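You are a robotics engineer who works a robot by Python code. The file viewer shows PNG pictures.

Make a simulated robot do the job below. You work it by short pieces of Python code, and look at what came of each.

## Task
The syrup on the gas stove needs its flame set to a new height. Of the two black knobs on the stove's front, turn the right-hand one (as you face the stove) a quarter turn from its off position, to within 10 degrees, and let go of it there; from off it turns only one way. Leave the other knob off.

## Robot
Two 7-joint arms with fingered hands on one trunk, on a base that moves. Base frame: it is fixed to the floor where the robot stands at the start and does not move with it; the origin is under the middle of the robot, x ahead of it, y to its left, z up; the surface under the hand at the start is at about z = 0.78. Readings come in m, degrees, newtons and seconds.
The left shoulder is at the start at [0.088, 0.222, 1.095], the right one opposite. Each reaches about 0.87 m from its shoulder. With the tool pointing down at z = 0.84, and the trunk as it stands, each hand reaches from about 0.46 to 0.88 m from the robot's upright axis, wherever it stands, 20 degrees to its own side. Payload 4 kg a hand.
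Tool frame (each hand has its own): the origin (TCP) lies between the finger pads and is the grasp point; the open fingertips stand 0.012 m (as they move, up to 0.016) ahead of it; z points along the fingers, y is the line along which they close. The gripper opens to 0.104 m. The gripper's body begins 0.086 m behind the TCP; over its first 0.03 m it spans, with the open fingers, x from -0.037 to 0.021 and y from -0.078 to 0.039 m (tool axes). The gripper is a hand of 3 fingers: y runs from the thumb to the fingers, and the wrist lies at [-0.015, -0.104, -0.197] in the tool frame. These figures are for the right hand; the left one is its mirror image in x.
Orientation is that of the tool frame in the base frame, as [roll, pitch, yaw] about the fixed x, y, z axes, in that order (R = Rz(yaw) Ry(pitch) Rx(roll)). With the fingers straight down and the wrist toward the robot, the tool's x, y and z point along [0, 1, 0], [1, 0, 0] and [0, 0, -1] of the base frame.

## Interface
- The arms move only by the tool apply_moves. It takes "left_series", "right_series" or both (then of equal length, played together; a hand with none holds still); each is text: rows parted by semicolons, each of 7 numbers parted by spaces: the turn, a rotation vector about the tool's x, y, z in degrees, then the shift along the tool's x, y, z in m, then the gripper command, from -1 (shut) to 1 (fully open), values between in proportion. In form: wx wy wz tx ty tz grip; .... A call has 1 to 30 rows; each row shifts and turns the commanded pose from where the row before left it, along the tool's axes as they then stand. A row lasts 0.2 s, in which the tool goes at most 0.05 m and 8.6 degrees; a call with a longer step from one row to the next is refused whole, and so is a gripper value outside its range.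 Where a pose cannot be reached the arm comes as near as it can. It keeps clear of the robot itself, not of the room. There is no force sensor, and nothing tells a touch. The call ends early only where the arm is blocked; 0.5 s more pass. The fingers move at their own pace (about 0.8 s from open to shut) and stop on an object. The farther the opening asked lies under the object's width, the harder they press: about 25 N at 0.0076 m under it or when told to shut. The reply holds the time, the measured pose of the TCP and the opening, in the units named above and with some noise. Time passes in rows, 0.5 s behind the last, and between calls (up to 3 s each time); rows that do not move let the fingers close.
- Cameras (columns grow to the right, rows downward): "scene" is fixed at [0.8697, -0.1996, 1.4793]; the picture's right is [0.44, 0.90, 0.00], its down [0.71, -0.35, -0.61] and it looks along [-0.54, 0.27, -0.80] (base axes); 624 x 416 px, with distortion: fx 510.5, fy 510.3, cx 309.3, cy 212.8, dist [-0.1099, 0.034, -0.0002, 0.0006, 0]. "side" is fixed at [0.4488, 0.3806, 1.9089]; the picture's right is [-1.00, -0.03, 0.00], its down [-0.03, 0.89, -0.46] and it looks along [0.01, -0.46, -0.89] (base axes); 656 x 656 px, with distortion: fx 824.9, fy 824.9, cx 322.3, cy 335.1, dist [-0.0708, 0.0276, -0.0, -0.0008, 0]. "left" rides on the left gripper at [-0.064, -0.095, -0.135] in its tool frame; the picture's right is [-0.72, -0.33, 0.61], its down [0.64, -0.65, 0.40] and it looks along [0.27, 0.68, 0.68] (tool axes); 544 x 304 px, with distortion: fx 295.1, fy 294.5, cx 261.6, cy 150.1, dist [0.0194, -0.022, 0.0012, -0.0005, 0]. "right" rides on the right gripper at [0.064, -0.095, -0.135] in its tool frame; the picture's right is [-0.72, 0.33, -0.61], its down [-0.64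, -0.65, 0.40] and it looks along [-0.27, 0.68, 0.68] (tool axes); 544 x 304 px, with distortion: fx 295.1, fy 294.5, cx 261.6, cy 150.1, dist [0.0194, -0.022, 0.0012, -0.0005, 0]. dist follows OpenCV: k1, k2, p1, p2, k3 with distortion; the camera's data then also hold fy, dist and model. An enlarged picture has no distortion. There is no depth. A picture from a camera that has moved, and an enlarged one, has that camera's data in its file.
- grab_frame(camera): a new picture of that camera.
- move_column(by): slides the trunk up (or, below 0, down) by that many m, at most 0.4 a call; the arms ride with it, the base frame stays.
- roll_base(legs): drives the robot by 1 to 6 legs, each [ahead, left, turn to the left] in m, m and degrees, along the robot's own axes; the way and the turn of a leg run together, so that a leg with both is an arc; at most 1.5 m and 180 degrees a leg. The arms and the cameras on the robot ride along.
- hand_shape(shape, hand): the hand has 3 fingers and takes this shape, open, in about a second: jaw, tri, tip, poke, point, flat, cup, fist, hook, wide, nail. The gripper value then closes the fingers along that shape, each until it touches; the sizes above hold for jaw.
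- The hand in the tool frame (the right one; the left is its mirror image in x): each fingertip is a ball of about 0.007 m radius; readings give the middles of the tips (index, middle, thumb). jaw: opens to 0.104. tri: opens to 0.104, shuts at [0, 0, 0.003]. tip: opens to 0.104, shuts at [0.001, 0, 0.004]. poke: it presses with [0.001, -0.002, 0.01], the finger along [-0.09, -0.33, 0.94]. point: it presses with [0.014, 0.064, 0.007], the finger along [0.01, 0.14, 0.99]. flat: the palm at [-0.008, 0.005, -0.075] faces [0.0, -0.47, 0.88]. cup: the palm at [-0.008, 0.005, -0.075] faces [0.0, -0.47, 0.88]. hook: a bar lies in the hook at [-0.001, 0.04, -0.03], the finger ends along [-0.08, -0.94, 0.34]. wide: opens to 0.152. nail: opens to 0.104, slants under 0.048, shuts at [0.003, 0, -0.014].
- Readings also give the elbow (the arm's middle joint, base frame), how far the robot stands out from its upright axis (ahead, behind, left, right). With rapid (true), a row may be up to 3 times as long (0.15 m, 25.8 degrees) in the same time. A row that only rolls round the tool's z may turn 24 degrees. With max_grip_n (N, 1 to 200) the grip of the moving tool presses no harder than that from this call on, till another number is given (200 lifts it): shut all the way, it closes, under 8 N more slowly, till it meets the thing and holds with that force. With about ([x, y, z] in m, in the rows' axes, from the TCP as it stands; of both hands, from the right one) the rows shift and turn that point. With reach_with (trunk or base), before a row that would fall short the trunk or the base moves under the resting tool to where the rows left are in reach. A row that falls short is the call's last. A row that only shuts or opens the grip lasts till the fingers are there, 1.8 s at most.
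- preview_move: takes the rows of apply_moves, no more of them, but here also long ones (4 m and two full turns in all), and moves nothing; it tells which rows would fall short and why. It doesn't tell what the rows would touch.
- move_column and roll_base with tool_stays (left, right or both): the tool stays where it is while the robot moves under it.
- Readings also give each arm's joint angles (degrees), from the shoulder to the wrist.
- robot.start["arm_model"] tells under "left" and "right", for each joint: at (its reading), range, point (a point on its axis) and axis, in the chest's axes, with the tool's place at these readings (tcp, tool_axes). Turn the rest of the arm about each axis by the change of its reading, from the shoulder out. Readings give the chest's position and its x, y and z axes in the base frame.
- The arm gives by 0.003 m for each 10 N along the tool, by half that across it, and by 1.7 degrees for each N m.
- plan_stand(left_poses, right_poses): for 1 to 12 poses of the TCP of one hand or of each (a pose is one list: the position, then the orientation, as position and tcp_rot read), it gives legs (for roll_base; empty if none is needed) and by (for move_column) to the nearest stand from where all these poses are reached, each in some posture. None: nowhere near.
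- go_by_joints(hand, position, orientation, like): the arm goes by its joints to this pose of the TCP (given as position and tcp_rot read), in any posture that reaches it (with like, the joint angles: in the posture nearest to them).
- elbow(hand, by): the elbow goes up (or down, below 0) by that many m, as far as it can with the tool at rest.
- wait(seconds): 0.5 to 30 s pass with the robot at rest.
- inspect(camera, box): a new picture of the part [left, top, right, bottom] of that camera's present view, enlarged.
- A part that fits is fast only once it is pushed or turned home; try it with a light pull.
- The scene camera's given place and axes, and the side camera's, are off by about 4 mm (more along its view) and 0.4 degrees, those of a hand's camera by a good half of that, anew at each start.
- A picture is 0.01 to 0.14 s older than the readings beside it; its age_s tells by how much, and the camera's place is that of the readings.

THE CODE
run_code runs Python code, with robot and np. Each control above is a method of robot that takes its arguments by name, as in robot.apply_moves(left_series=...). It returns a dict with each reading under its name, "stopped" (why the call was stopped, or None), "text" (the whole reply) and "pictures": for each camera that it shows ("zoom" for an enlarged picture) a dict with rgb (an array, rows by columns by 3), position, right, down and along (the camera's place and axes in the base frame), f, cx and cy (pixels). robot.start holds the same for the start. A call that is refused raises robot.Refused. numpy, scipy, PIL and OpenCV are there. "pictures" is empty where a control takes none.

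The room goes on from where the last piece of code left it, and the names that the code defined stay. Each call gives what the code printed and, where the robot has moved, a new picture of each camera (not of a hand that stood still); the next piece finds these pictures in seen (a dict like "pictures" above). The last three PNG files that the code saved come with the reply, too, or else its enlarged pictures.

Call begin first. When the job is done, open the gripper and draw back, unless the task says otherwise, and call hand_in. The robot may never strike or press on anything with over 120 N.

Request:
begin()

```text
The code runs in /workdir/runs/start0.
time_s: 0.0
left_position: [0.5286, 0.1676, 1.0152]
left_tcp_rot: [-179.9, -0.1, 90.0]
left_grip_width: 0.1034
left_shape: jaw
left_fingertips: [[-0.0066, 0.0586, 0.0036], [0.0114, 0.06, 0.0042], [0.0002, -0.0591, 0.0025]]
left_joint angles: [61.4, 60.4, -30.8, 123.4, 62.6, -102.0, 61.4]
left_elbow: [0.3123, 0.4467, 1.0654]
right_position: [0.5516, -0.2006, 1.0493]
right_tcp_rot: [-179.8, 0.1, 90.1]
right_grip_width: 0.1036
right_shape: jaw
right_fingertips: [[0.0063, 0.0587, 0.0028], [-0.0114, 0.0591, 0.0034], [0.0005, -0.0591, 0.0016]]
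right_joint angles: [71.8, 71.7, -40.8, 117.1, -107.5, 91.4, -122.2]
right_elbow: [0.2895, -0.4705, 1.1304]
trunk travel left (down, up): [-0.5, 0.44]
robot x, y, heading: [-0.0029, -0.0014, 0.0]
stands out: [0.628, 0.347, 0.524, 0.544]
chest position: [0.0023, -0.0003, 1.0848]
chest axes: [[1.0, 0.0, -0.0026], [0.0, 1.0, 0.0002], [0.0026, -0.0002, 1.0]]
at 0 s; pictures: scene, right, left, side
```

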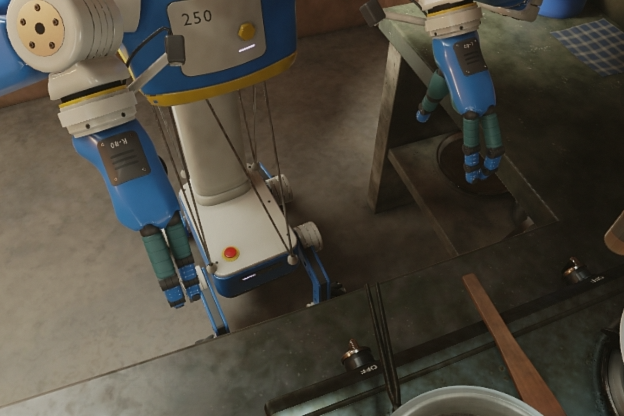

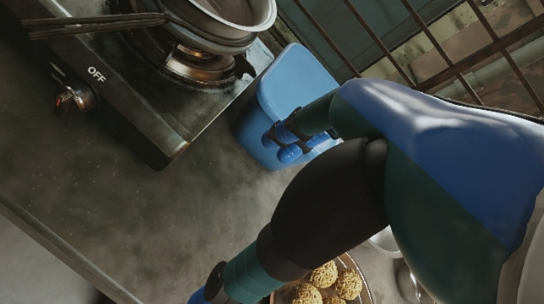

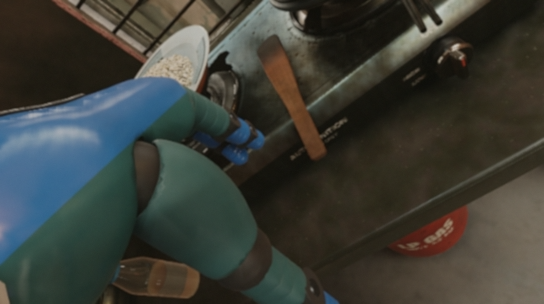

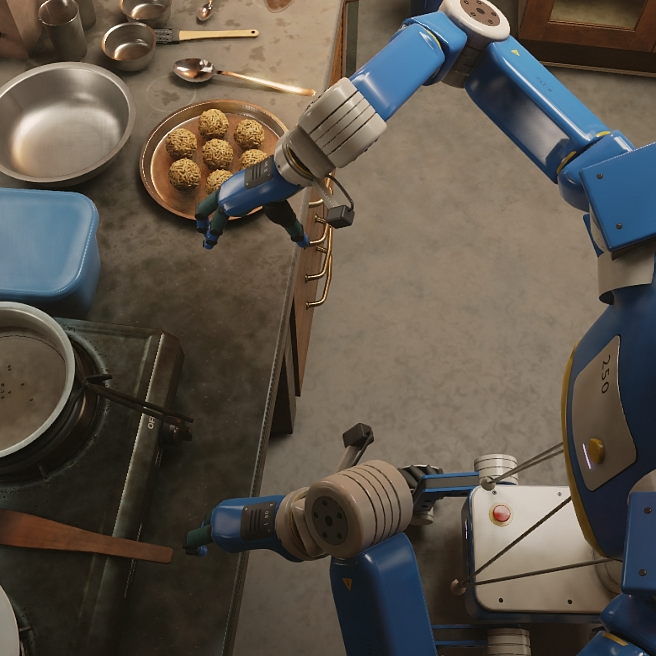

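```python
import numpy as np, cv2
from PIL import Image
print(robot.start.keys())
for k,v in robot.start['pictures'].items():
    print(k, {a:(b if a!='rgb' else b.shape) for a,b in v.items()})
print(robot.start['arm_model'])
z1=robot.inspect(camera='scene', box=[310,310,420,400])
z2=robot.inspect(camera='right', box=[20,40,140,130])
z3=robot.inspect(camera='left', box=[390,20,500,100])
for i,z in enumerate([z1,z2,z3]):
    Image.fromarray(z['pictures']['zoom']['rgb']).save(f'z{i}.png')
print(z1['text'])
```

```text
dict_keys(['stopped', 'text', 'time_s', 'left_position', 'left_tcp_rot', 'left_grip_width', 'left_shape', 'left_fingertips', 'left_joint angles', 'left_elbow', 'right_position', 'right_tcp_rot', 'right_grip_width', 'right_shape', 'right_fingertips', 'right_joint angles', 'right_elbow', 'trunk travel left (down, up)', 'robot x, y, heading', 'stands out', 'chest position', 'chest axes', 'pictures', 'arm_model'])
scene {'position': array([ 0.8697, -0.1996,  1.4793]), 'right': array([0.4414, 0.8973, 0.    ]), 'down': array([ 0.7137, -0.3511, -0.6061]), 'along': array([-0.5439,  0.2675, -0.7954]), 'f': 510.5, 'cx': 309.3, 'cy': 212.8, 'fy': 510.3, 'dist': array([-0.1099,  0.034 , -0.0002,  0.0006,  0.    ]), 'model': 'radial', 'age_s': 0.03, 'rgb': (416, 624, 3)}
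right {'position': array([ 0.4579, -0.1364,  1.185 ]), 'right': array([ 0.3278, -0.7194,  0.6124]), 'down': array([-0.6531, -0.6409, -0.4032]), 'along': array([ 0.6826, -0.2678, -0.68  ]), 'f': 295.1, 'cx': 261.6, 'cy': 150.1, 'fy': 294.5, 'dist': array([ 0.0194, -0.022 ,  0.0012, -0.0005,  0.    ]), 'model': 'radial', 'age_s': 0.036, 'rgb': (304, 544, 3)}
left {'position': array([0.4352, 0.1036, 1.1512]), 'right': array([-0.3292, -0.7192, -0.6118]), 'down': array([-0.653 ,  0.6415, -0.4028]), 'along': array([ 0.6822,  0.2668, -0.6808]), 'f': 295.1, 'cx': 261.6, 'cy': 150.1, 'fy': 294.5, 'dist': array([ 0.0194, -0.022 ,  0.0012, -0.0005,  0.    ]), 'model': 'radial', 'age_s': 0.03, 'rgb': (304, 544, 3)}
side {'position': array([0.4488, 0.3806, 1.9089]), 'right': array([-0.9996, -0.0288,  0.    ]), 'down': array([-0.0255,  0.8864, -0.4622]), 'along': array([ 0.0133, -0.462 , -0.8868]), 'f': 824.9, 'cx': 322.3, 'cy': 335.1, 'fy': 824.9, 'dist': array([-0.0708,  0.0276, -0.    , -0.0008,  0.    ]), 'model': 'radial', 'age_s': 0.036, 'rgb': (656, 656, 3)}
{'left': {'at': [61.43, 60.38, -30.75, 123.37, 62.62, -102.02, 61.4], 'range': [[-66.0, 170.0], [-23.0, 147.0], [-147.0, 147.0], [2.0, 144.0], [-164.0, 164.0], [-115.0, 115.0], [-172.0, 172.0]], 'point': [[0.0672, 0.1552, 0.001], [0.0853, 0.222, 0.0114], [0.1468, 0.2946, -0.0011], [0.3118, 0.4483, -0.0164], [0.365, 0.3706, 0.0338], [0.4186, 0.1838, 0.1316], [0.4519, 0.1837, 0.0878]], 'axis': [[0.0008, -0.9554, -0.2954], [0.4761, -0.2594, 0.8403], [-0.6406, -0.7569, 0.1293], [0.2743, -0.3829, -0.8822], [-0.2466, 0.8587, -0.4493], [-0.6993, -0.4787, -0.5309], [-0.6049, 0.0004, 0.7963]], 'slides': [False, False, False, False, False, False, False], 'tcp': [0.5238, 0.1686, -0.0652], 'tool_axes': [[0.0003, 1.0, -0.0003], [1.0, -0.0003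, 0.0039], [0.0039, -0.0003, -1.0]]}, 'right': {'at': [71.8, 71.71, -40.79, 117.06, -107.47, 91.36, -122.17], 'range': [[-66.0, 170.0], [-23.0, 147.0], [-147.0, 147.0], [2.0, 144.0], [-164.0, 164.0], [-115.0, 115.0], [-172.0, 172.0]], 'point': [[0.0672, -0.1548, 0.0011], [0.0868, -0.2206, 0.0147], [0.1397, -0.3005, 0.0213], [0.2854, -0.4709, 0.0493], [0.3521, -0.3993, 0.0918], [0.4411, -0.2151, 0.166], [0.4744, -0.2151, 0.1222]], 'axis': [[-0.0008, -0.9553, 0.2957], [-0.31, -0.2809, -0.9083], [0.5512, -0.8315, 0.069], [-0.3839, -0.1793, 0.9058], [0.4089, 0.8465, 0.3409], [-0.6744, 0.532, -0.512], [0.6049, 0.0005, -0.7963]], 'slides': [False, False, False, False, False, False, False], 'tcp': [0.5463, -0.1999, -0.0309], 'tool_axes': [[-0.0006, 1.0, 0.0001], [1.0, 0.0006, 0.0039], [0.0039, 0.0001, -1.0]]}}
4.43 times; it has an f, cx and cy of its own
at 0 s; pictures: z0.png, z1.png, z2.png
```

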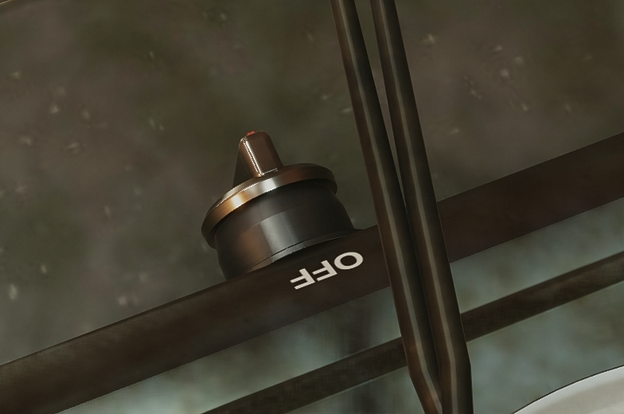

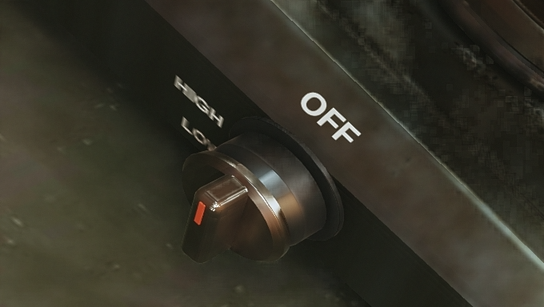

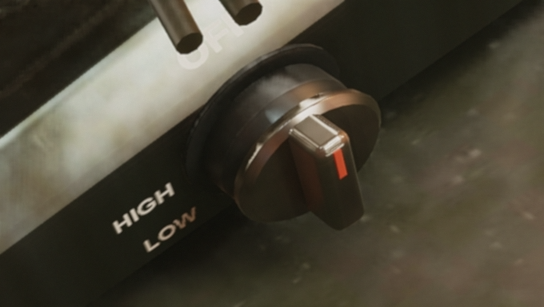

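```python
def ray(c,u,v):
    if 'dist' in c and c['dist'] is not None and np.any(np.array(c['dist'])!=0):
        K=np.array([[c['f'],0,c['cx']],[0,c.get('fy',c['f']),c['cy']],[0,0,1]])
        p=cv2.undistortPoints(np.array([[[u,v]]],float),K,np.array(c['dist'],float))[0,0]
    else:
        p=[(u-c['cx'])/c['f'],(v-c['cy'])/c.get('fy',c['f'])]
    d=np.array(c['right'])*p[0]+np.array(c['down'])*p[1]+np.array(c['along'])
    return np.array(c['position']),d/np.linalg.norm(d)
def tri(obs):
    A=np.zeros((3,3));b=np.zeros(3);rs=[]
    for c,u,v in obs:
        o,d=ray(c,u,v);M=np.eye(3)-np.outer(d,d);A+=M;b+=M@o;rs.append((o,M))
    p=np.linalg.solve(A,b)
    return p.round(4),[round(float(np.linalg.norm(M@(p-o))),4) for o,M in rs]
def proj(c,P):
    P=np.atleast_2d(P)-np.array(c['position'])
    X=np.stack([P@c['right'],P@c['down'],P@c['along']],1)
    K=np.array([[c['f'],0,c['cx']],[0,c.get('fy',c['f']),c['cy']],[0,0,1]])
    d=np.array(c['dist'],float) if c.get('dist') is not None else np.zeros(5)
    return cv2.projectPoints(X,np.zeros(3),np.zeros(3),K,d)[0][:,0]
def onz(c,u,v,z):
    o,d=ray(c,u,v);return (o+d*(z-o[2])/d[2]).round(4)
Z=[z['pictures']['zoom'] for z in (z1,z2,z3)]
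print({a:b for a,b in Z[0].items() if a!='rgb'})
print('red top',tri([(Z[0],250,133),(Z[1],203,203),(Z[2],338,151)]))
print('red bottom',tri([(Z[1],197,224),(Z[2],343,178)]))
print('blade bottom',tri([(Z[1],190,258),(Z[2],352,224)]))
S=robot.start['pictures']
z4=robot.inspect(camera='side', box=[90,350,240,500])
Image.fromarray(z4['pictures']['zoom']['rgb']).save('z3.png')
z5=robot.inspect(camera='scene', box=[520,220,624,320])
Image.fromarray(z5['pictures']['zoom']['rgb']).save('z4.png')
z6=robot.inspect(camera='right', box=[0,0,260,180])
Image.fromarray(z6['pictures']['zoom']['rgb']).save('z5.png')
```

```text
{'position': array([ 0.8697, -0.1996,  1.4793]), 'right': array([0.4414, 0.8973, 0.    ]), 'down': array([ 0.7137, -0.3511, -0.6061]), 'along': array([-0.5439,  0.2675, -0.7954]), 'f': 2262.7, 'cx': 60.3, 'cy': -432.9, 'age_s': 0.03}
red top (array([ 0.6471, -0.028 ,  0.8424]), [0.0017, 0.0025, 0.0031])
red bottom (array([ 0.6432, -0.0277,  0.8349]), [0.0014, 0.0014])
blade bottom (array([ 0.6444, -0.0279,  0.8104]), [0.0013, 0.0013])
at 0 s; pictures: z3.png, z4.png, z5.png
```

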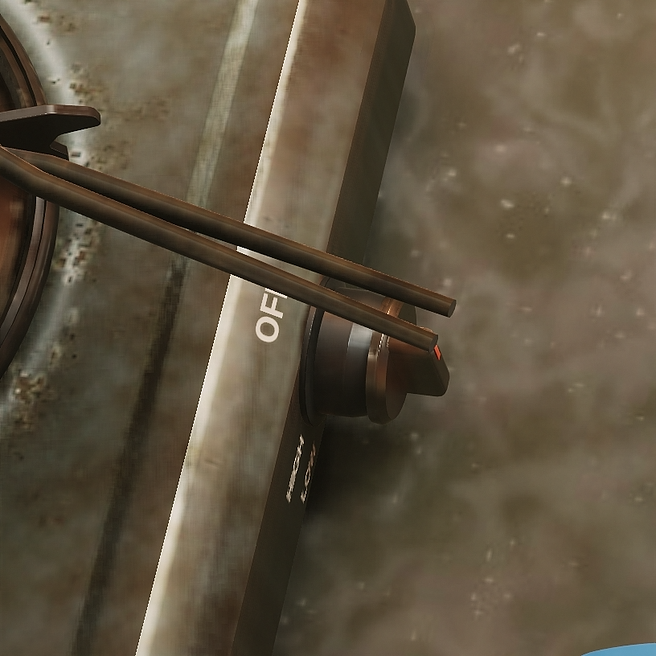

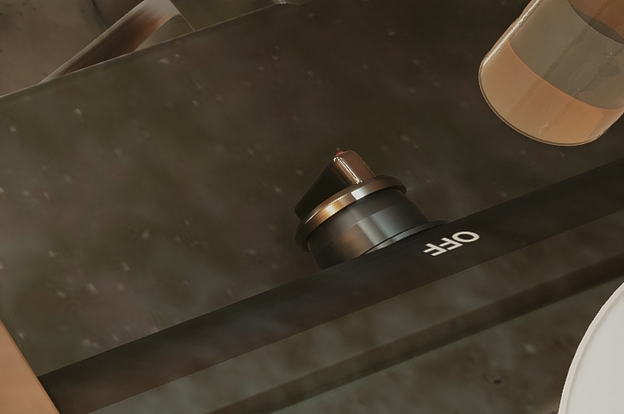

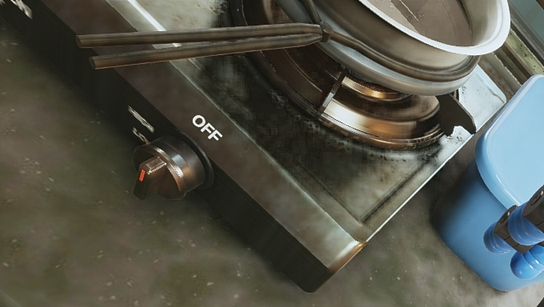

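```python
Z3=z4['pictures']['zoom'];Z4=z5['pictures']['zoom'];Z5=z6['pictures']['zoom']
print('red top',tri([(Z[0],250,133),(Z[1],203,203),(Z[2],338,151),(Z3,436,347)]))
print('handle tip A (left one)',tri([(Z3,434,342),(Z5,79,41),(Z[2],189,43)]))
print('handle tip B',tri([(Z3,452,307),(Z5,93,63),(Z[2],248,14)]))
print('O of OFF', tri([(Z[0],349,260),(Z[1],314,104),(Z3,268,331)]))
print('last F', tri([(Z[0],301,279),(Z[1],347,132)]))
print('left knob red', onz(Z4,338,151,0.8424), 'O',onz(Z4,466,237,0.86),onz(Z[0],349,260,0.86))
for z in (0.86,):
    print('front edge', onz(Z3,387,0,z),onz(Z3,232,655,z), onz(Z[0],0,365,z), onz(Z[0],623,133,z), onz(Z4,40,375,z),onz(Z4,623,157,z))
print('spatula tip',tri([(S['scene'],468,276),(S['left'],318,157),(S['side'],172,555)]))
for z in (0.78,):
    print('counter edge', onz(S['side'],300,250,z),onz(S['side'],235,640,z), onz(S['scene'],0,405,z),onz(S['scene'],370,284,z), onz(S['right'],0,205,z), onz(S['right'],130,300,z), onz(S['left'],540,145,z), onz(S['left'],330,265,z))
print('stove corner bottom',tri([(Z5,310,292),(Z3,414,30)]))
```

```text
red top (array([ 0.6465, -0.0267,  0.8407]), [0.0019, 0.0027, 0.0039, 0.004])
handle tip A (left one) (array([0.6276, 0.0092, 0.938 ]), [0.0028, 0.0017, 0.0025])
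handle tip B (array([ 0.6236, -0.0022,  0.937 ]), [0.0027, 0.0016, 0.0025])
O of OFF (array([ 0.6974, -0.0232,  0.8535]), [0.0014, 0.002, 0.0023])
last F (array([ 0.6973, -0.0385,  0.856 ]), [0.0014, 0.0014])
left knob red [0.6843 0.3324 0.8424] O [0.7361 0.3321 0.86  ] [ 0.6999 -0.0263  0.86  ]
front edge [ 0.6691 -0.1364  0.86  ] [0.6915 0.084  0.86  ] [ 0.6831 -0.1261  0.86  ] [0.7025 0.0638 0.86  ] [0.7122 0.1638 0.86  ] [0.7368 0.4081 0.86  ]
spatula tip (array([0.6466, 0.155 , 0.8671]), [0.0015, 0.0012, 0.0022])
counter edge [ 0.5066 -0.363   0.78  ] [0.5666 0.2442 0.78  ] [ 0.5036 -0.5006  0.78  ] [0.5589 0.0589 0.78  ] [ 0.5429 -0.0584  0.78  ] [ 0.5306 -0.2321  0.78  ] [ 0.5488 -0.0224  0.78  ] [0.5689 0.2363 0.78  ]
stove corner bottom (array([ 0.675 , -0.1603,  0.7945]), [0.0037, 0.0037])
at 0 s; pictures: none, as the robot has not moved
```

```python
from scipy.spatial.transform import Rotation as Rot
th=np.radians(5.8)
n=np.array([np.cos(th),-np.sin(th),0]); l=np.array([np.sin(th),np.cos(th),0]); up=np.array([0,0,1.])
K0=np.array([0.645,-0.0275,0.826])
def Rm(rpy): return Rot.from_euler('xyz',rpy,degrees=True).as_matrix()
def rpy(R): return Rot.from_matrix(R).as_euler('xyz',degrees=True)
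def rv(a,deg): return Rot.from_rotvec(np.array(a,float)*np.radians(deg)).as_matrix()
def graspR(p,q,turn=0):
    R=np.stack([-up,l,n],1)
    R=rv(up,q)@rv(l,p)@R      # pitch down p, come from the right by q
    return rv(n,-turn)@R      # CCW seen from the front
def fk(hand,j):
    m=robot.start['arm_model'][hand]
    R=np.eye(3);t=np.zeros(3);pts=[]
    for i in range(7):
        a=np.array(m['axis'][i]);a/=np.linalg.norm(a);p=np.array(m['point'][i])
        pts.append(R@p+t)
        Ri=rv(a,j[i]-m['at'][i]); t=t+R@(p-Ri@p); R=R@Ri
    return R@np.array(m['tcp'])+t, R@np.array(m['tool_axes']).T, pts
for p,q in [(20,10),(15,10),(25,10)]:
    for turn in (0,45,90):
        R=graspR(p,q,turn); P=K0+0.008*n
        print(p,q,turn,'cam',(P+R@[0.064,-0.095,-0.135]).round(3),'wrist',(P+R@[-0.015,-0.104,-0.197]).round(3),'y',R[:,1].round(2),'z',R[:,2].round(2))
    poses=[list(K0+0.008*n)+list(rpy(graspR(p,q,t))) for t in (0,30,60,95)]+[list(K0-0.08*n)+list(rpy(graspR(p,q,t))) for t in (0,90)]
    print(robot.plan_stand(right_poses=poses)['text'])
    print(robot.plan_stand(left_poses=poses)['text'])
```

```text
20 10 0 cam [ 0.512 -0.134  0.812] wrist [ 0.481 -0.145  0.907] y [-0.07  1.    0.  ] z [ 0.94  0.07 -0.34]
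20 10 45 cam [ 0.514 -0.109  0.901] wrist [ 0.491 -0.049  0.978] y [-0.1   0.71 -0.7 ] z [ 0.91 -0.22 -0.36]
20 10 90 cam [ 0.522 -0.029  0.945] wrist [0.503 0.069 0.96 ] y [-0.17  0.02 -0.98] z [ 0.89 -0.43 -0.16]
legs: []
by: -0.1
legs: [[0.075, -0.075, 0.0]]
by: 0.0
15 10 0 cam [ 0.513 -0.134  0.799] wrist [ 0.475 -0.146  0.891] y [-0.07  1.   -0.  ] z [ 0.96  0.07 -0.26]
15 10 45 cam [ 0.515 -0.118  0.891] wrist [ 0.483 -0.06   0.968] y [-0.1   0.71 -0.7 ] z [ 0.94 -0.16 -0.3 ]
15 10 90 cam [ 0.523 -0.042  0.945] wrist [0.495 0.054 0.961] y [-0.17  0.02 -0.98] z [ 0.92 -0.35 -0.17]
legs: []
by: 0.0
legs: [[0.075, -0.075, 0.0]]
by: 0.0
25 10 0 cam [ 0.511 -0.134  0.825] wrist [ 0.489 -0.145  0.923] y [-0.07  1.    0.  ] z [ 0.9   0.07 -0.42]
25 10 45 cam [ 0.514 -0.1    0.91 ] wrist [ 0.5   -0.038  0.988] y [-0.1   0.71 -0.7 ] z [ 0.87 -0.28 -0.41]
25 10 90 cam [ 0.523 -0.016  0.945] wrist [0.512 0.083 0.958] y [-0.17  0.02 -0.98] z [ 0.85 -0.51 -0.16]
legs: [[0.075, 0.0, 0.0]]
by: 0.0
legs: [[0.075, -0.075, 0.0]]
by: 0.0
at 0 s; pictures: scene, side
```

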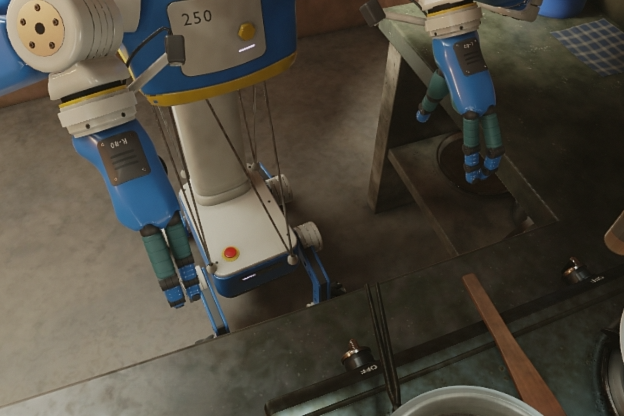

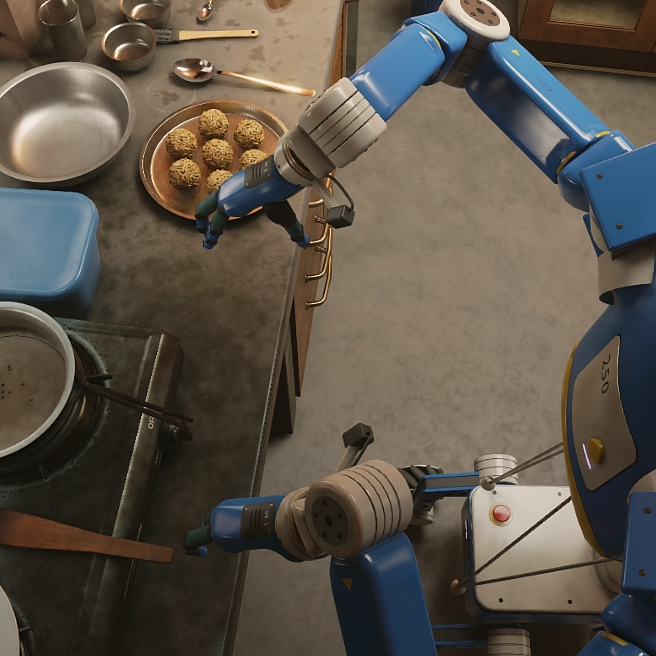

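```python
from scipy.optimize import least_squares
def ik(hand,P,R,chest,j0,w=0.002,cr=np.eye(3)):
    rg=np.array(robot.start['arm_model'][hand]['range'])
    def f(j):
        p,r,_=fk(hand,j)
        return np.r_[(cr@p+chest-P)*100, Rot.from_matrix((cr@r).T@R).as_rotvec()*30, w*(j-j0), 0.3*((j-rg.mean(1))/(rg[:,1]-rg[:,0])*2)**3]
    s=least_squares(f,np.clip(j0,rg[:,0]+1,rg[:,1]-1),bounds=(rg[:,0],rg[:,1]))
    return s.x, np.linalg.norm(s.fun[:6])
np.set_printoptions(suppress=True,linewidth=160)
j0=np.array(robot.start['right_joint angles'])
for ch in ([0,0,1.085],[0,0,0.985],[0,0.15,1.085],[0,0.15,1.0]):
  ch=np.array(ch,float);print('chest',ch)
  for seed in (j0,np.array([30,20,0,90,0,0,0.]),np.array([30,20,0,90,90,-60,90.])):
    j=seed.copy()
    for t in (0,15,30,45,60,75,90):
        j,e=ik('right',K0+0.008*n,graspR(17,8,t),ch,j)
        if t in(0,45,90): print('  ',t,j.round(0),round(e,2),(fk('right',j)[2][3]+ch).round(2))
    print()
```

```text
chest [0.    0.    1.085]
   0 [  80.   51.  -92.  102. -164.   23. -172.] 8.59 [ 0.36 -0.38  1.1 ]
   45 [ 114.   26. -134.  101. -157.   33. -166.] 0.0 [ 0.39 -0.21  1.23]
   90 [ 133.   -4. -147.  107. -130.   39. -172.] 11.18 [ 0.31 -0.03  1.25]

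   0 [ 38.  42. -53. 103.   6. -22. -28.] 0.0 [ 0.28 -0.4   0.91]
   45 [ 62.  39. -70. 102.  28. -61. -54.] 0.0 [ 0.36 -0.35  1.  ]
   90 [ 86.  22. -96.  84.  46. -83. -67.] 0.0 [ 0.41 -0.22  1.08]

   0 [ 39.  43. -58. 102. 164.  21. 172.] 2.39 [ 0.28 -0.4   0.91]
   45 [  70.   47. -100.  105.  164.   44.  172.] 11.53 [ 0.36 -0.38  1.04]
   90 [ 100.   39. -139.  105.  164.   43.  172.] 23.08 [ 0.39 -0.31  1.17]

chest [0.    0.    0.985]
   0 [  84.   58.  -88.  110. -164.   27. -172.] 4.7 [ 0.35 -0.41  1.03]
   45 [ 131.   28. -140.  106. -148.   23. -166.] 0.0 [ 0.34 -0.2   1.22]
   90 [ 148.   -4. -147.  114. -127.   32. -172.] 11.95 [ 0.25 -0.02  1.21]

   0 [ 46.  47. -49. 111.  22. -32. -34.] 0.0 [ 0.31 -0.41  0.86]
   45 [ 75.  44. -69. 107.  41. -65. -54.] 0.0 [ 0.38 -0.36  0.97]
   90 [101.  27. -98.  90.  60. -82. -68.] 0.0 [ 0.4  -0.22  1.07]

   0 [ 42.  45. -55. 111. 164.  28. 172.] 6.33 [ 0.29 -0.41  0.83]
   45 [  78.   55. -100.  114.  164.   43.  172.] 15.02 [ 0.35 -0.4   0.99]
   90 [ 119.   45. -147.  113.  164.   33.  172.] 24.46 [ 0.35 -0.31  1.17]

chest [0.    0.15  1.085]
   0 [  77.   71.  -95.  103. -164.    4. -172.] 9.65 [ 0.3  -0.31  1.12]
   45 [ 113.   46. -140.  107. -164.   27. -172.] 2.65 [ 0.36 -0.17  1.24]
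   90 [ 120.   15. -147.  115. -144.   56. -172.] 13.13 [ 0.37 -0.    1.24]

   0 [ 35.  64. -54. 104.  -2.  -3. -10.] 0.0 [ 0.23 -0.33  0.98]
   45 [ 63.  63. -78. 110.  34. -43. -55.] 0.0 [ 0.31 -0.3   1.06]
   90 [ 76.  46. -90. 102.  36. -80. -74.] 0.0 [ 0.37 -0.21  1.07]

   0 [ 26.  57. -45. 102. 164.   2. 172.] 3.24 [ 0.21 -0.32  0.93]
   45 [  74.   67. -105.  110.  164.   30.  172.] 8.08 [ 0.3  -0.31  1.1 ]
   90 [ 103.   50. -147.  108.  164.   40.  172.] 17.22 [ 0.36 -0.21  1.2 ]

chest [0.   0.15 1.  ]
   0 [  82.   78.  -93.  110. -164.    6. -172.] 6.29 [ 0.27 -0.33  1.07]
   45 [ 125.   51. -144.  113. -164.   21. -172.] 0.56 [ 0.32 -0.18  1.21]
   90 [ 133.   15. -147.  122. -138.   53. -172.] 14.28 [0.33 0.02 1.21]

   0 [ 47.  73. -59. 111.  12.  -7. -12.] 0.0 [ 0.24 -0.35  0.96]
   45 [ 72.  69. -75. 114.  47. -47. -60.] 0.0 [ 0.3  -0.31  1.03]
   90 [ 89.  51. -93. 107.  48. -81. -75.] 0.0 [ 0.37 -0.22  1.06]

   0 [ 26.  61. -41. 110. 164.   7. 172.] 6.75 [ 0.2  -0.33  0.86]
   45 [  83.   75. -109.  117.  164.   27.  172.] 10.85 [ 0.28 -0.32  1.06]
   90 [ 112.   56. -147.  111.  164.   34.  172.] 18.85 [ 0.34 -0.22  1.15]
at 0 s; pictures: none, as the robot has not moved
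```

```python
last=dict(robot.start)
def pose(hand,r=None):
    r=r or last
    return np.array(r[hand+'_position']),Rm(r[hand+'_tcp_rot'])
def rows_to(P0,R0,wps,g,dmax=0.03,amax=6):
    rows=[]
    for P1,R1 in wps:
        w=Rot.from_matrix(R0.T@R1).as_rotvec()
        N=max(1,int(np.ceil(max(np.linalg.norm(P1-P0)/dmax,np.degrees(np.linalg.norm(w))/amax))))
        for i in range(N):
            Ri=R0@Rot.from_rotvec(w*i/N).as_matrix()
            rows.append(list(np.degrees(w/N))+list(Ri.T@((P1-P0)/N))+[g])
        P0,R0=P1,R1
    return rows
def txt(rows): return '; '.join(' '.join(f'{x:.5f}' for x in r) for r in rows)
def show(r,hand):
    print('stopped',r['stopped'],'| pos',r[hand+'_position'],'rot',r[hand+'_tcp_rot'],'w',r[hand+'_grip_width'],'j',r[hand+'_joint angles'],'elb',r[hand+'_elbow'],'chest',r['chest position'])
def go(hand,P,R,g,dmax=0.03,amax=6,preview=False,**kw):
    global last
    P0,R0=pose(hand)
    rows=rows_to(P0,R0,[(np.array(P,float),R)],g,dmax,amax)
    assert len(rows)<=30,len(rows)
    if preview:
        print(robot.preview_move(**{hand+'_series':txt(rows)})['text']);return
    last=robot.apply_moves(**{hand+'_series':txt(rows)},**kw);show(last,hand)
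    P1,R1=pose(hand);print('  err',(P1-P).round(4),np.degrees(Rot.from_matrix(R1@R.T).as_rotvec()).round(2))
    return last
go('left',[0.50,0.27,1.02],Rm([180,0,55]),1,preview=True)
go('right',[0.50,-0.28,1.12],Rm([180,0,90]),1,preview=True)
go('left',[0.50,0.27,1.02],Rm([180,0,55]),1)
go('right',[0.50,-0.28,1.12],Rm([180,0,90]),1)
print(last['text'])
```

```text
every row is in reach
left fingertips at the last pose, as now bent (base frame): [[0.543, 0.233, 1.019], [0.554, 0.246, 1.018], [0.451, 0.305, 1.019]]
every row is in reach
right fingertips at the last pose, as now bent (base frame): [[0.557, -0.274, 1.119], [0.558, -0.291, 1.117], [0.44, -0.28, 1.119]]
stopped None | pos [0.4996, 0.2718, 1.0222] rot [179.7, 0.2, 54.8] w 0.1034 j [36.2, 76.7, -5.3, 117.8, 91.0, -82.7, 8.7] elb [0.2002, 0.5191, 1.0592] chest [0.0012, 0.0004, 1.085]
  err [-0.0004  0.0018  0.0022] [-0.34 -0.13 -0.2 ]
stopped None | pos [0.4992, -0.2784, 1.1241] rot [180.0, -0.1, 90.0] w 0.1036 j [69.9, 88.3, -29.6, 117.4, -91.9, 91.9, -132.3] elb [0.2067, -0.5104, 1.1703] chest [0.0011, -0.0001, 1.085]
  err [-0.0008  0.0016  0.0041] [ 0.1 -0.   0. ]
time_s: 3.8
left_position: [0.4997, 0.2714, 1.0234]
left_tcp_rot: [179.9, 0.2, 54.7]
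left_grip_width: 0.1034
left_shape: jaw
left_fingertips: [[-0.0066, 0.0586, 0.0036], [0.0114, 0.06, 0.0042], [0.0002, -0.0591, 0.0025]]
left_joint angles: [36.5, 76.7, -5.5, 117.8, 91.0, -82.9, 8.9]
left_elbow: [0.204, 0.5222, 1.0591]
right_position: [0.4992, -0.2784, 1.1241]
right_tcp_rot: [180.0, -0.1, 90.0]
right_grip_width: 0.1036
right_shape: jaw
right_fingertips: [[0.0063, 0.0587, 0.0028], [-0.0114, 0.0591, 0.0034], [0.0005, -0.0591, 0.0016]]
right_joint angles: [69.9, 88.3, -29.6, 117.4, -91.9, 91.9, -132.3]
right_elbow: [0.2067, -0.5104, 1.1703]
right joints allow a turn about the tool's z of: [160.0, -30.0]
trunk travel left (down, up): [-0.5, 0.44]
robot x, y, heading: [-0.0029, -0.0014, 0.0]
stands out: [0.575, 0.347, 0.597, 0.58]
chest position: [0.0011, -0.0001, 1.085]
chest axes: [[1.0, 0.0, -0.0021], [0.0, 1.0, -0.0001], [0.0021, 0.0001, 1.0]]
at 4 s; pictures: scene, right, left, side
```

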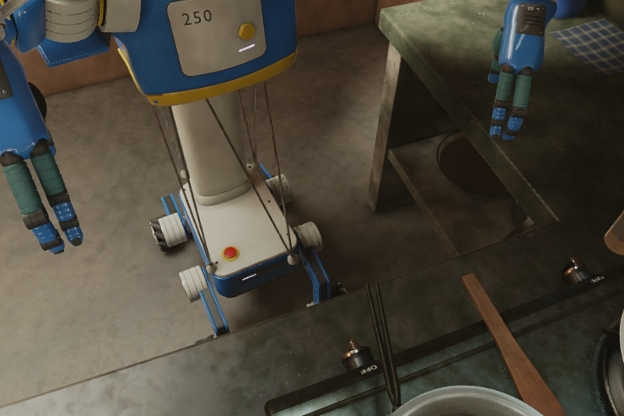

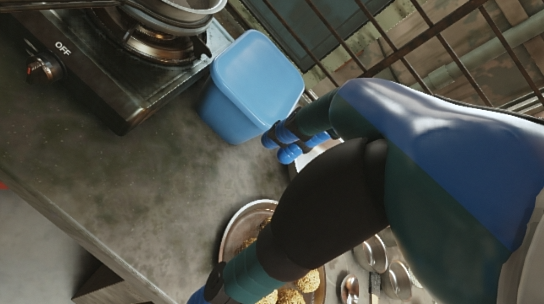

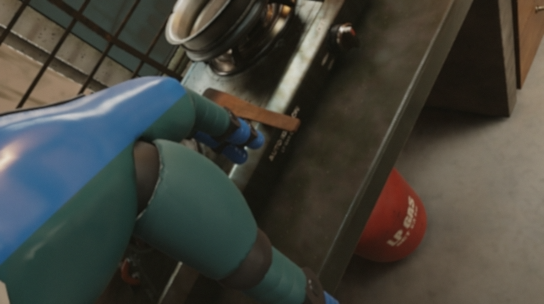

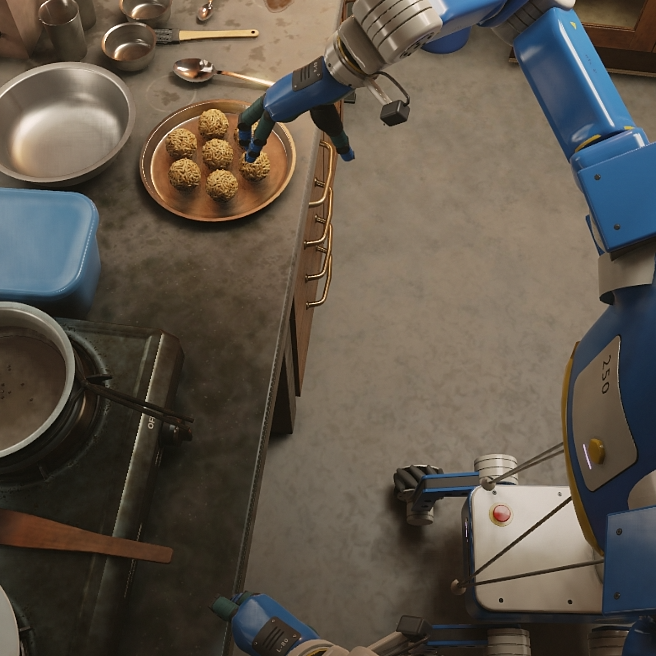

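```python
ch=np.array([0.001,0,1.085])
Pm=np.array([0.55,-0.18,1.08]); Rg=graspR(17,8,0)
jm,e=ik('right',Pm,Rg,ch,np.array([38,42,-53,103,6,-22,-28.]));print(jm.round(0),e)
jc=np.array(last['right_joint angles'])
for s in np.linspace(0,1,11):
    p,r,pts=fk('right',jc+(jm-jc)*s);print((p+ch).round(2),'wrist',(pts[5]+ch).round(2),'elb',(pts[3]+ch).round(2))
j=jm
for s in np.linspace(0,1,5):
    j,e=ik('right',Pm+(K0-0.08*n-Pm)*s,Rg,ch,j);print(j.round(0),round(e,2))
```

```text
[ 44.  96. -33. 135.  59. -19. -35.] 0.003810034330787775
[ 0.5  -0.28  1.13] wrist [ 0.39 -0.29  1.32] elb [ 0.21 -0.51  1.17]
[ 0.47 -0.21  1.11] wrist [ 0.39 -0.29  1.31] elb [ 0.2  -0.51  1.17]
[ 0.44 -0.15  1.12] wrist [ 0.39 -0.29  1.29] elb [ 0.2  -0.52  1.16]
[ 0.41 -0.1   1.15] wrist [ 0.39 -0.29  1.27] elb [ 0.19 -0.52  1.16]
[ 0.4  -0.08  1.2 ] wrist [ 0.39 -0.29  1.25] elb [ 0.19 -0.52  1.16]
[ 0.42 -0.07  1.23] wrist [ 0.39 -0.29  1.24] elb [ 0.18 -0.52  1.15]
[ 0.45 -0.08  1.26] wrist [ 0.39 -0.29  1.22] elb [ 0.18 -0.52  1.15]
[ 0.49 -0.1   1.25] wrist [ 0.39 -0.29  1.2 ] elb [ 0.17 -0.53  1.15]
[ 0.53 -0.13  1.22] wrist [ 0.38 -0.29  1.18] elb [ 0.17 -0.53  1.15]
[ 0.56 -0.16  1.16] wrist [ 0.38 -0.29  1.17] elb [ 0.16 -0.53  1.15]
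[ 0.55 -0.18  1.08] wrist [ 0.37 -0.29  1.15] elb [ 0.16 -0.53  1.15]
[ 37.  92. -25. 134.  63. -22. -40.] 0.0
[ 31.  72. -25. 136.  45. -34. -40.] 0.0
[ 26.  56. -29. 134.  32. -39. -44.] 0.0
[ 21.  44. -35. 128.  20. -38. -49.] 0.0
[ 18.  34. -40. 119.  11. -33. -51.] 0.0
at 4 s; pictures: none, as the robot has not moved
```

```python
last=robot.go_by_joints(hand='right',position=[float(x) for x in Pm],orientation=[float(x) for x in rpy(Rg)],like=[float(x) for x in jm])
show(last,'right');print(last['text'])
```

```text
stopped None | pos [0.5501, -0.1788, 1.0808] rot [180.0, 72.9, -177.7] w 0.1036 j [45.3, 97.3, -34.1, 135.5, 59.4, -18.2, -33.5] elb [0.1533, -0.5321, 1.1494] chest [0.0023, 0.0002, 1.0824]
time_s: 7.7
left_position: [0.4999, 0.2714, 1.0234]
left_tcp_rot: [179.9, 0.2, 54.7]
left_grip_width: 0.1034
left_shape: jaw
left_fingertips: [[-0.0066, 0.0586, 0.0036], [0.0114, 0.06, 0.0042], [0.0002, -0.0591, 0.0025]]
left_joint angles: [36.8, 76.7, -5.6, 117.7, 91.1, -83.0, 8.9]
left_elbow: [0.2062, 0.5205, 1.0575]
right_position: [0.5501, -0.1788, 1.0808]
right_tcp_rot: [180.0, 72.9, -177.7]
right_grip_width: 0.1036
right_shape: jaw
right_fingertips: [[0.0063, 0.0587, 0.0028], [-0.0114, 0.0591, 0.0034], [0.0005, -0.0591, 0.0016]]
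right_joint angles: [45.3, 97.3, -34.1, 135.5, 59.4, -18.2, -33.5]
right_elbow: [0.1533, -0.5321, 1.1494]
trunk travel left (down, up): [-0.5, 0.44]
robot x, y, heading: [-0.0029, -0.0014, 0.0]
stands out: [0.573, 0.347, 0.597, 0.604]
chest position: [0.0023, 0.0002, 1.0824]
chest axes: [[1.0, 0.0, -0.0022], [0.0, 1.0, -0.0001], [0.0022, 0.0001, 1.0]]
at 8 s; pictures: scene, right, side
```

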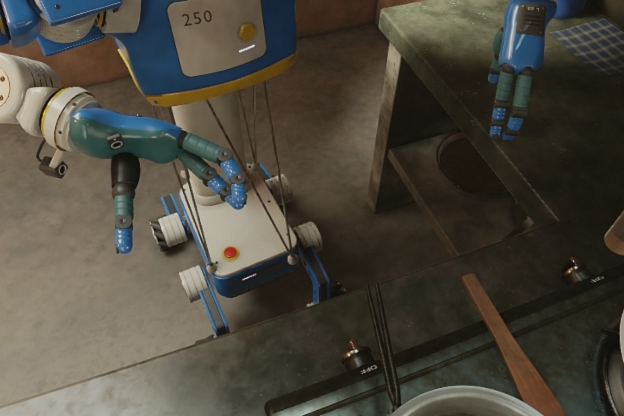

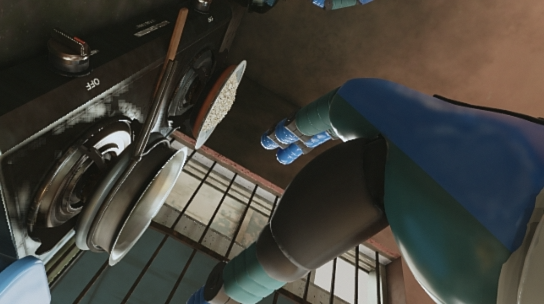

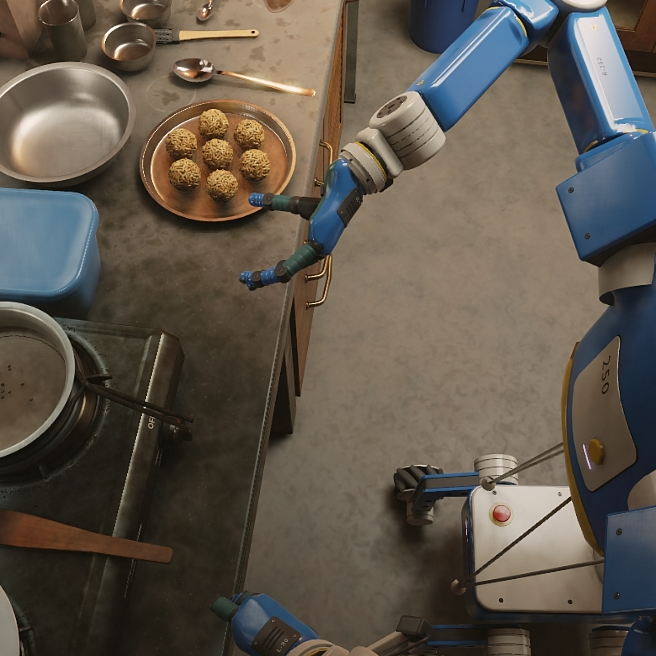

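```python
go('right',[0.54,-0.10,0.95],Rg,-0.5)
go('right',[0.55,-0.025,0.87],Rg,-0.5)
print(last['right_fingertips'])
def zoom(cam,P,half,name=None,pics=None):
    c=(pics or {}).get(cam) or robot.grab_frame(camera=cam)['pictures'][cam]
    u,v=proj(c,P)[0];H,W=c['rgb'].shape[:2]
    hw=half;hh=half*H/W
    u=min(max(u,hw),W-hw);v=min(max(v,hh),H-hh)
    z=robot.inspect(camera=cam,box=[int(u-hw),int(v-hh),int(u+hw),int(v+hh)])['pictures']['zoom']
    if name: Image.fromarray(z['rgb']).save(name)
    return z
A1=zoom('side',[0.56,-0.04,0.86],90,'a1.png')
A2=zoom('right',K0,80,'a2.png')
A3=zoom('left',K0+[-0.03,0,0.01],70,'a3.png')
```

```text
stopped None | pos [0.5381, -0.0989, 0.9519] rot [180.0, 73.0, -177.7] w 0.0263 j [31.1, 66.3, -38.2, 138.4, 20.9, -36.1, -26.6] elb [0.2156, -0.4962, 0.9809] chest [0.0022, 0.0005, 1.0824]
  err [-0.0019  0.0011  0.0019] [ 0.  -0.   0.1]
stopped None | pos [0.5516, -0.026, 0.8668] rot [-179.7, 73.0, -177.4] w 0.0263 j [28.3, 45.9, -48.1, 127.7, 4.0, -38.5, -30.3] elb [0.2365, -0.4262, 0.8911] chest [0.0019, 0.0019, 1.0826]
  err [ 0.0016 -0.001  -0.0032] [-0.09 -0.    0.11]
[[0.0064, 0.02, 0.0046], [-0.0111, 0.0201, 0.0045], [0.0004, -0.0207, 0.0033]]
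at 11 s; pictures: scene, right, side, a1.png, a2.png, a3.png
```

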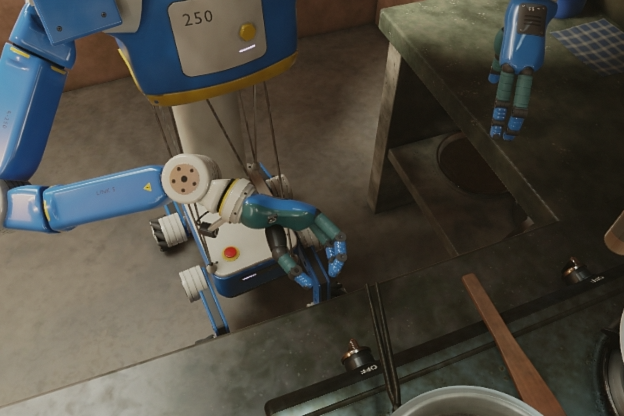

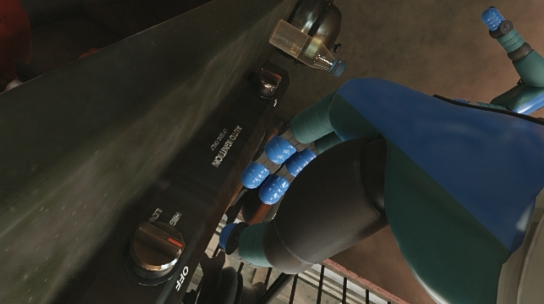

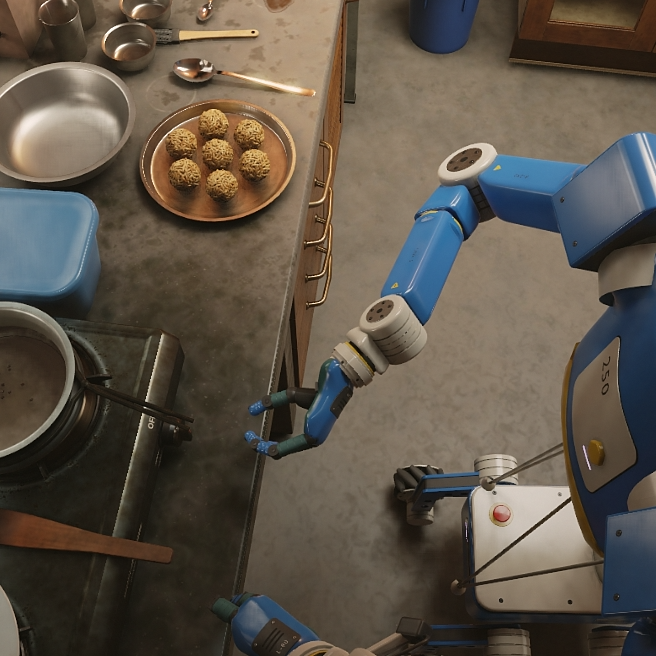

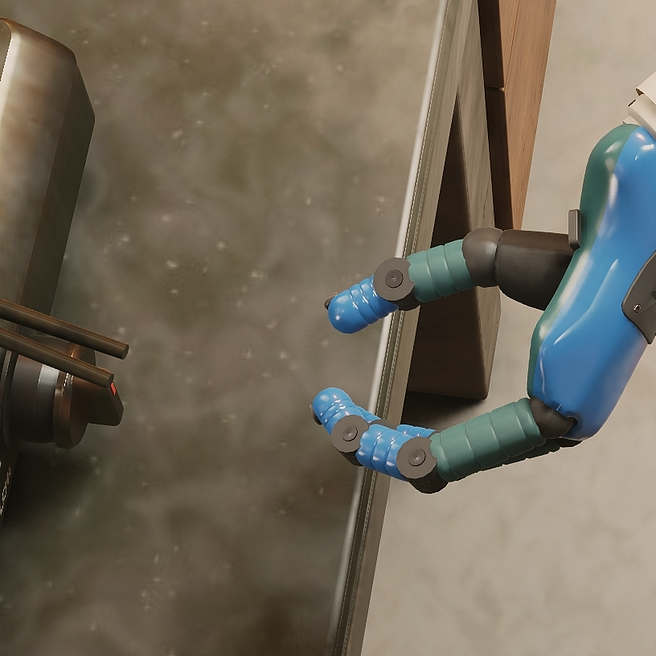

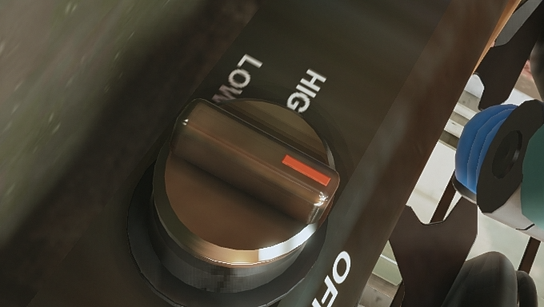

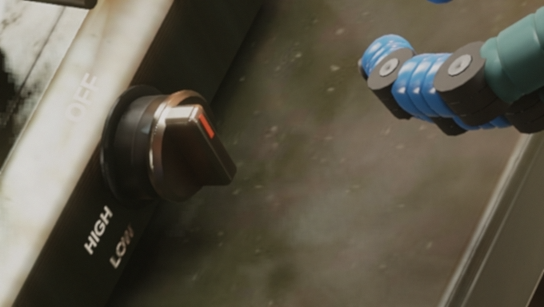

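```python
def onplane(c,u,v,P,N):
    o,d=ray(c,u,v);return o+d*((P-o)@N)/(d@N)
P,R=pose('right')
for nm,(u,v),x in [('mid tip',(329,404),-0.011),('thumb tip',(345,315),0),('PIP centre',(417,458),-0.019),('PIP outer',(425,493),-0.005),('DIP',(349,433),-0.019),('DIP outer',(355,465),0),('MCP outer',(570,445),-0.005),('palm outer',(590,436),-0.005)]:
    q=onplane(A1,u,v,P+R[:,0]*x,R[:,0]);print(nm,(R.T@(q-P)).round(4))
print('red top',tri([(A2,329,183),(A3,201,115),(Z[1],203,203),(Z[2],338,151),(Z[0],250,133),(A1,112,385)]))
print('red top R only',tri([(A2,329,183),(Z[1],203,203)]))
print('red top L only',tri([(A3,201,115),(Z[2],338,151)]))
print('red bot',tri([(A2,284,159),(A3,212,136),(Z[1],197,224),(Z[2],343,178)]))
print('red bot R only',tri([(A2,284,159),(Z[1],197,224)]))
print('blade bot',tri([(A2,186,110),(A3,234,178),(Z[1],190,258),(Z[2],352,224)]))
print('O',tri([(A2,340,265),(Z[0],349,260),(Z[1],314,104),(Z3,268,331),(A3,80,113)]))
A4=zoom('scene',[0.6,-0.03,0.84],90,'a4.png')
for k in ('right','left'):
    c=robot.grab_frame(camera=k)['pictures'][k]
    globals()['F'+k]=c
    Image.fromarray(c['rgb']).resize((1088,608),Image.LANCZOS).save(f'f{k}.png')
```

```text
mid tip [-0.011   0.0213  0.0035]
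thumb tip [-0.     -0.0178  0.0027]
PIP centre [-0.019   0.0491 -0.0341]
PIP outer [-0.005   0.0574 -0.0322]
DIP [-0.019   0.0366 -0.0078]
DIP outer [ 0.      0.0419 -0.003 ]
MCP outer [-0.005   0.0456 -0.0869]
palm outer [-0.005   0.0431 -0.0944]
red top (array([ 0.6458, -0.0271,  0.8409]), [0.0007, 0.003, 0.0033, 0.0034, 0.0024, 0.0043])
red top R only (array([ 0.6494, -0.0248,  0.8403]), [0.0002, 0.0002])
red top L only (array([ 0.6463, -0.0315,  0.8391]), [0.0006, 0.0006])
red bot (array([ 0.6448, -0.0279,  0.8301]), [0.0018, 0.0013, 0.0028, 0.0017])
red bot R only (array([ 0.6484, -0.0253,  0.8282]), [0.0001, 0.0001])
blade bot (array([ 0.6462, -0.028 ,  0.8045]), [0.0018, 0.0015, 0.003, 0.002])
O (array([ 0.6962, -0.0242,  0.8539]), [0.0006, 0.002, 0.0029, 0.0022, 0.0042])
at 11 s; pictures: a4.png, fright.png, fleft.png
```

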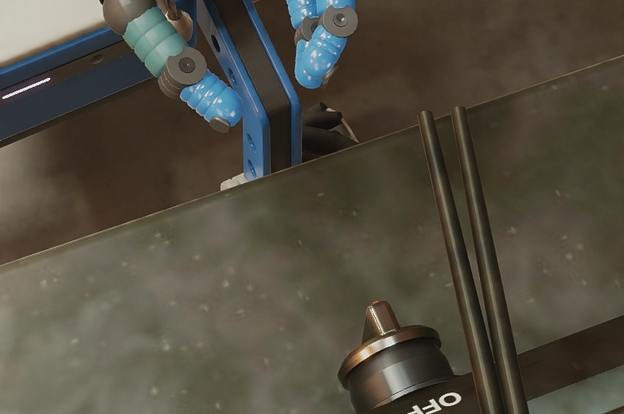

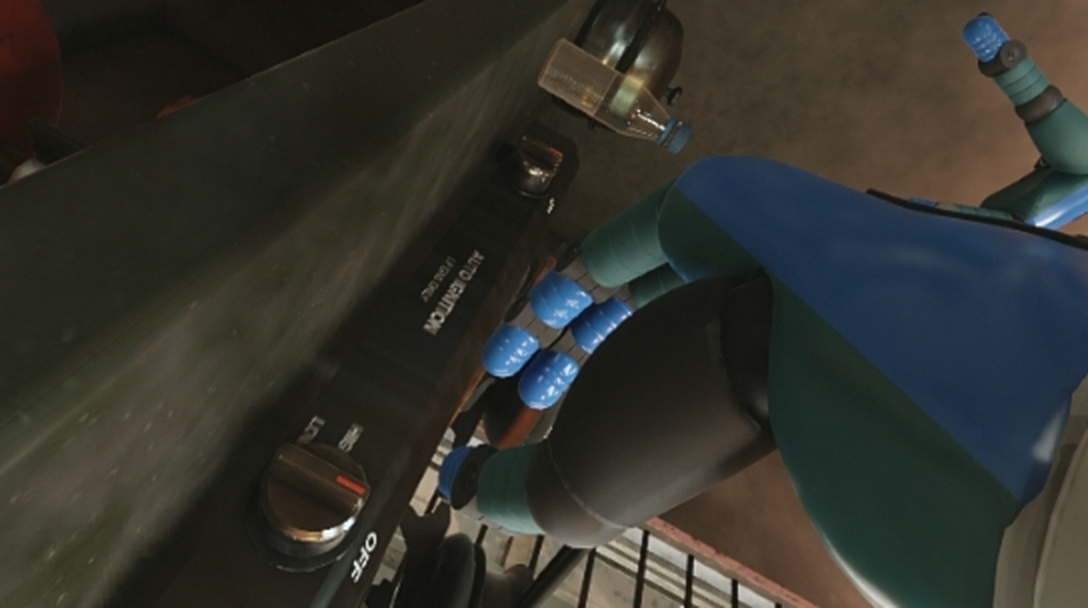

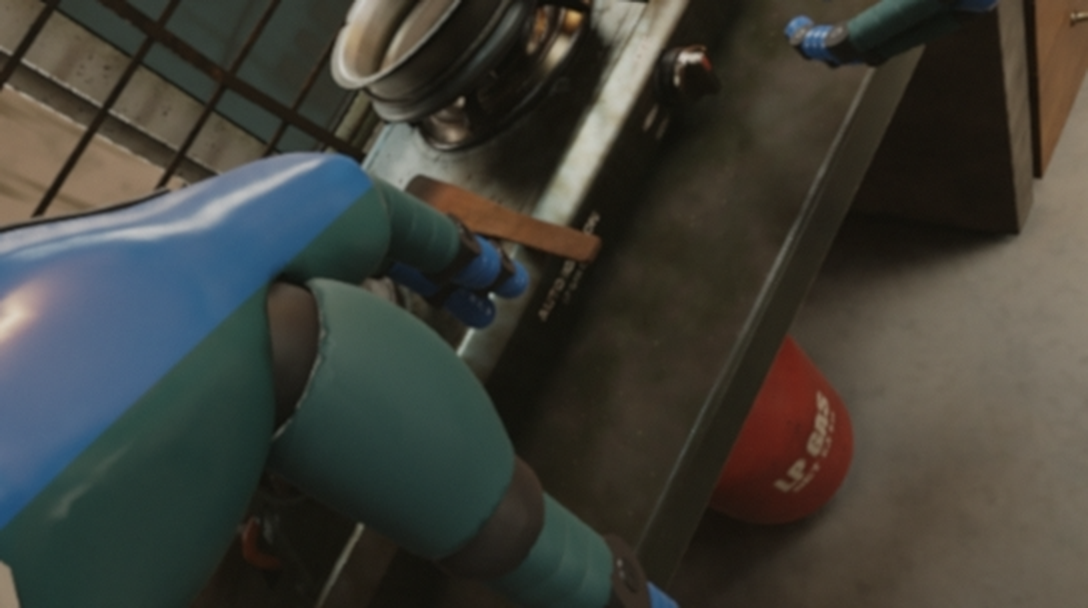

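```python
K0=np.array([0.647,-0.0265,0.822])
B=[]
for i,(P_,R_) in enumerate([([0.585,-0.022,0.86],graspR(28,0,0)),([0.585,-0.03,0.875],graspR(28,15,50)),([0.575,-0.025,0.88],graspR(30,-5,-15))]):
    go('right',P_,R_,0.2)
    last=robot.wait(seconds=0.6)
    B.append((zoom('right',K0+0.02*n,65,f'b{i}.png'),pose('right')))
```

```text
stopped None | pos [0.5856, -0.0224, 0.8589] rot [179.9, 62.2, 173.8] w 0.0616 j [35.0, 40.0, -46.7, 121.5, 12.7, -51.1, -27.5] elb [0.2718, -0.3923, 0.8929] chest [0.0021, 0.0005, 1.0845]
  err [ 0.0006 -0.0004 -0.0011] [ 0.03 -0.2  -0.31]
stopped None | pos [0.585, -0.0313, 0.8779] rot [-122.8, 28.2, -126.9] w 0.0616 j [66.7, 38.8, -61.8, 112.1, 46.4, -84.0, -56.1] elb [0.3793, -0.3413, 1.0196] chest [0.0025, 0.001, 1.0845]
  err [ 0.     -0.0013  0.0029] [-0.1   0.08 -0.09]
stopped None | pos [0.5739, -0.0258, 0.8807] rot [152.2, 55.7, 145.6] w 0.0616 j [27.4, 37.4, -40.0, 125.2, 8.1, -46.9, -17.9] elb [0.242, -0.3928, 0.8628] chest [0.002, 0.0005, 1.0846]
  err [-0.0011 -0.0008  0.0007] [ 0.25 -0.27  0.05]
at 20 s; pictures: scene, right, side, b0.png, b1.png, b2.png
```

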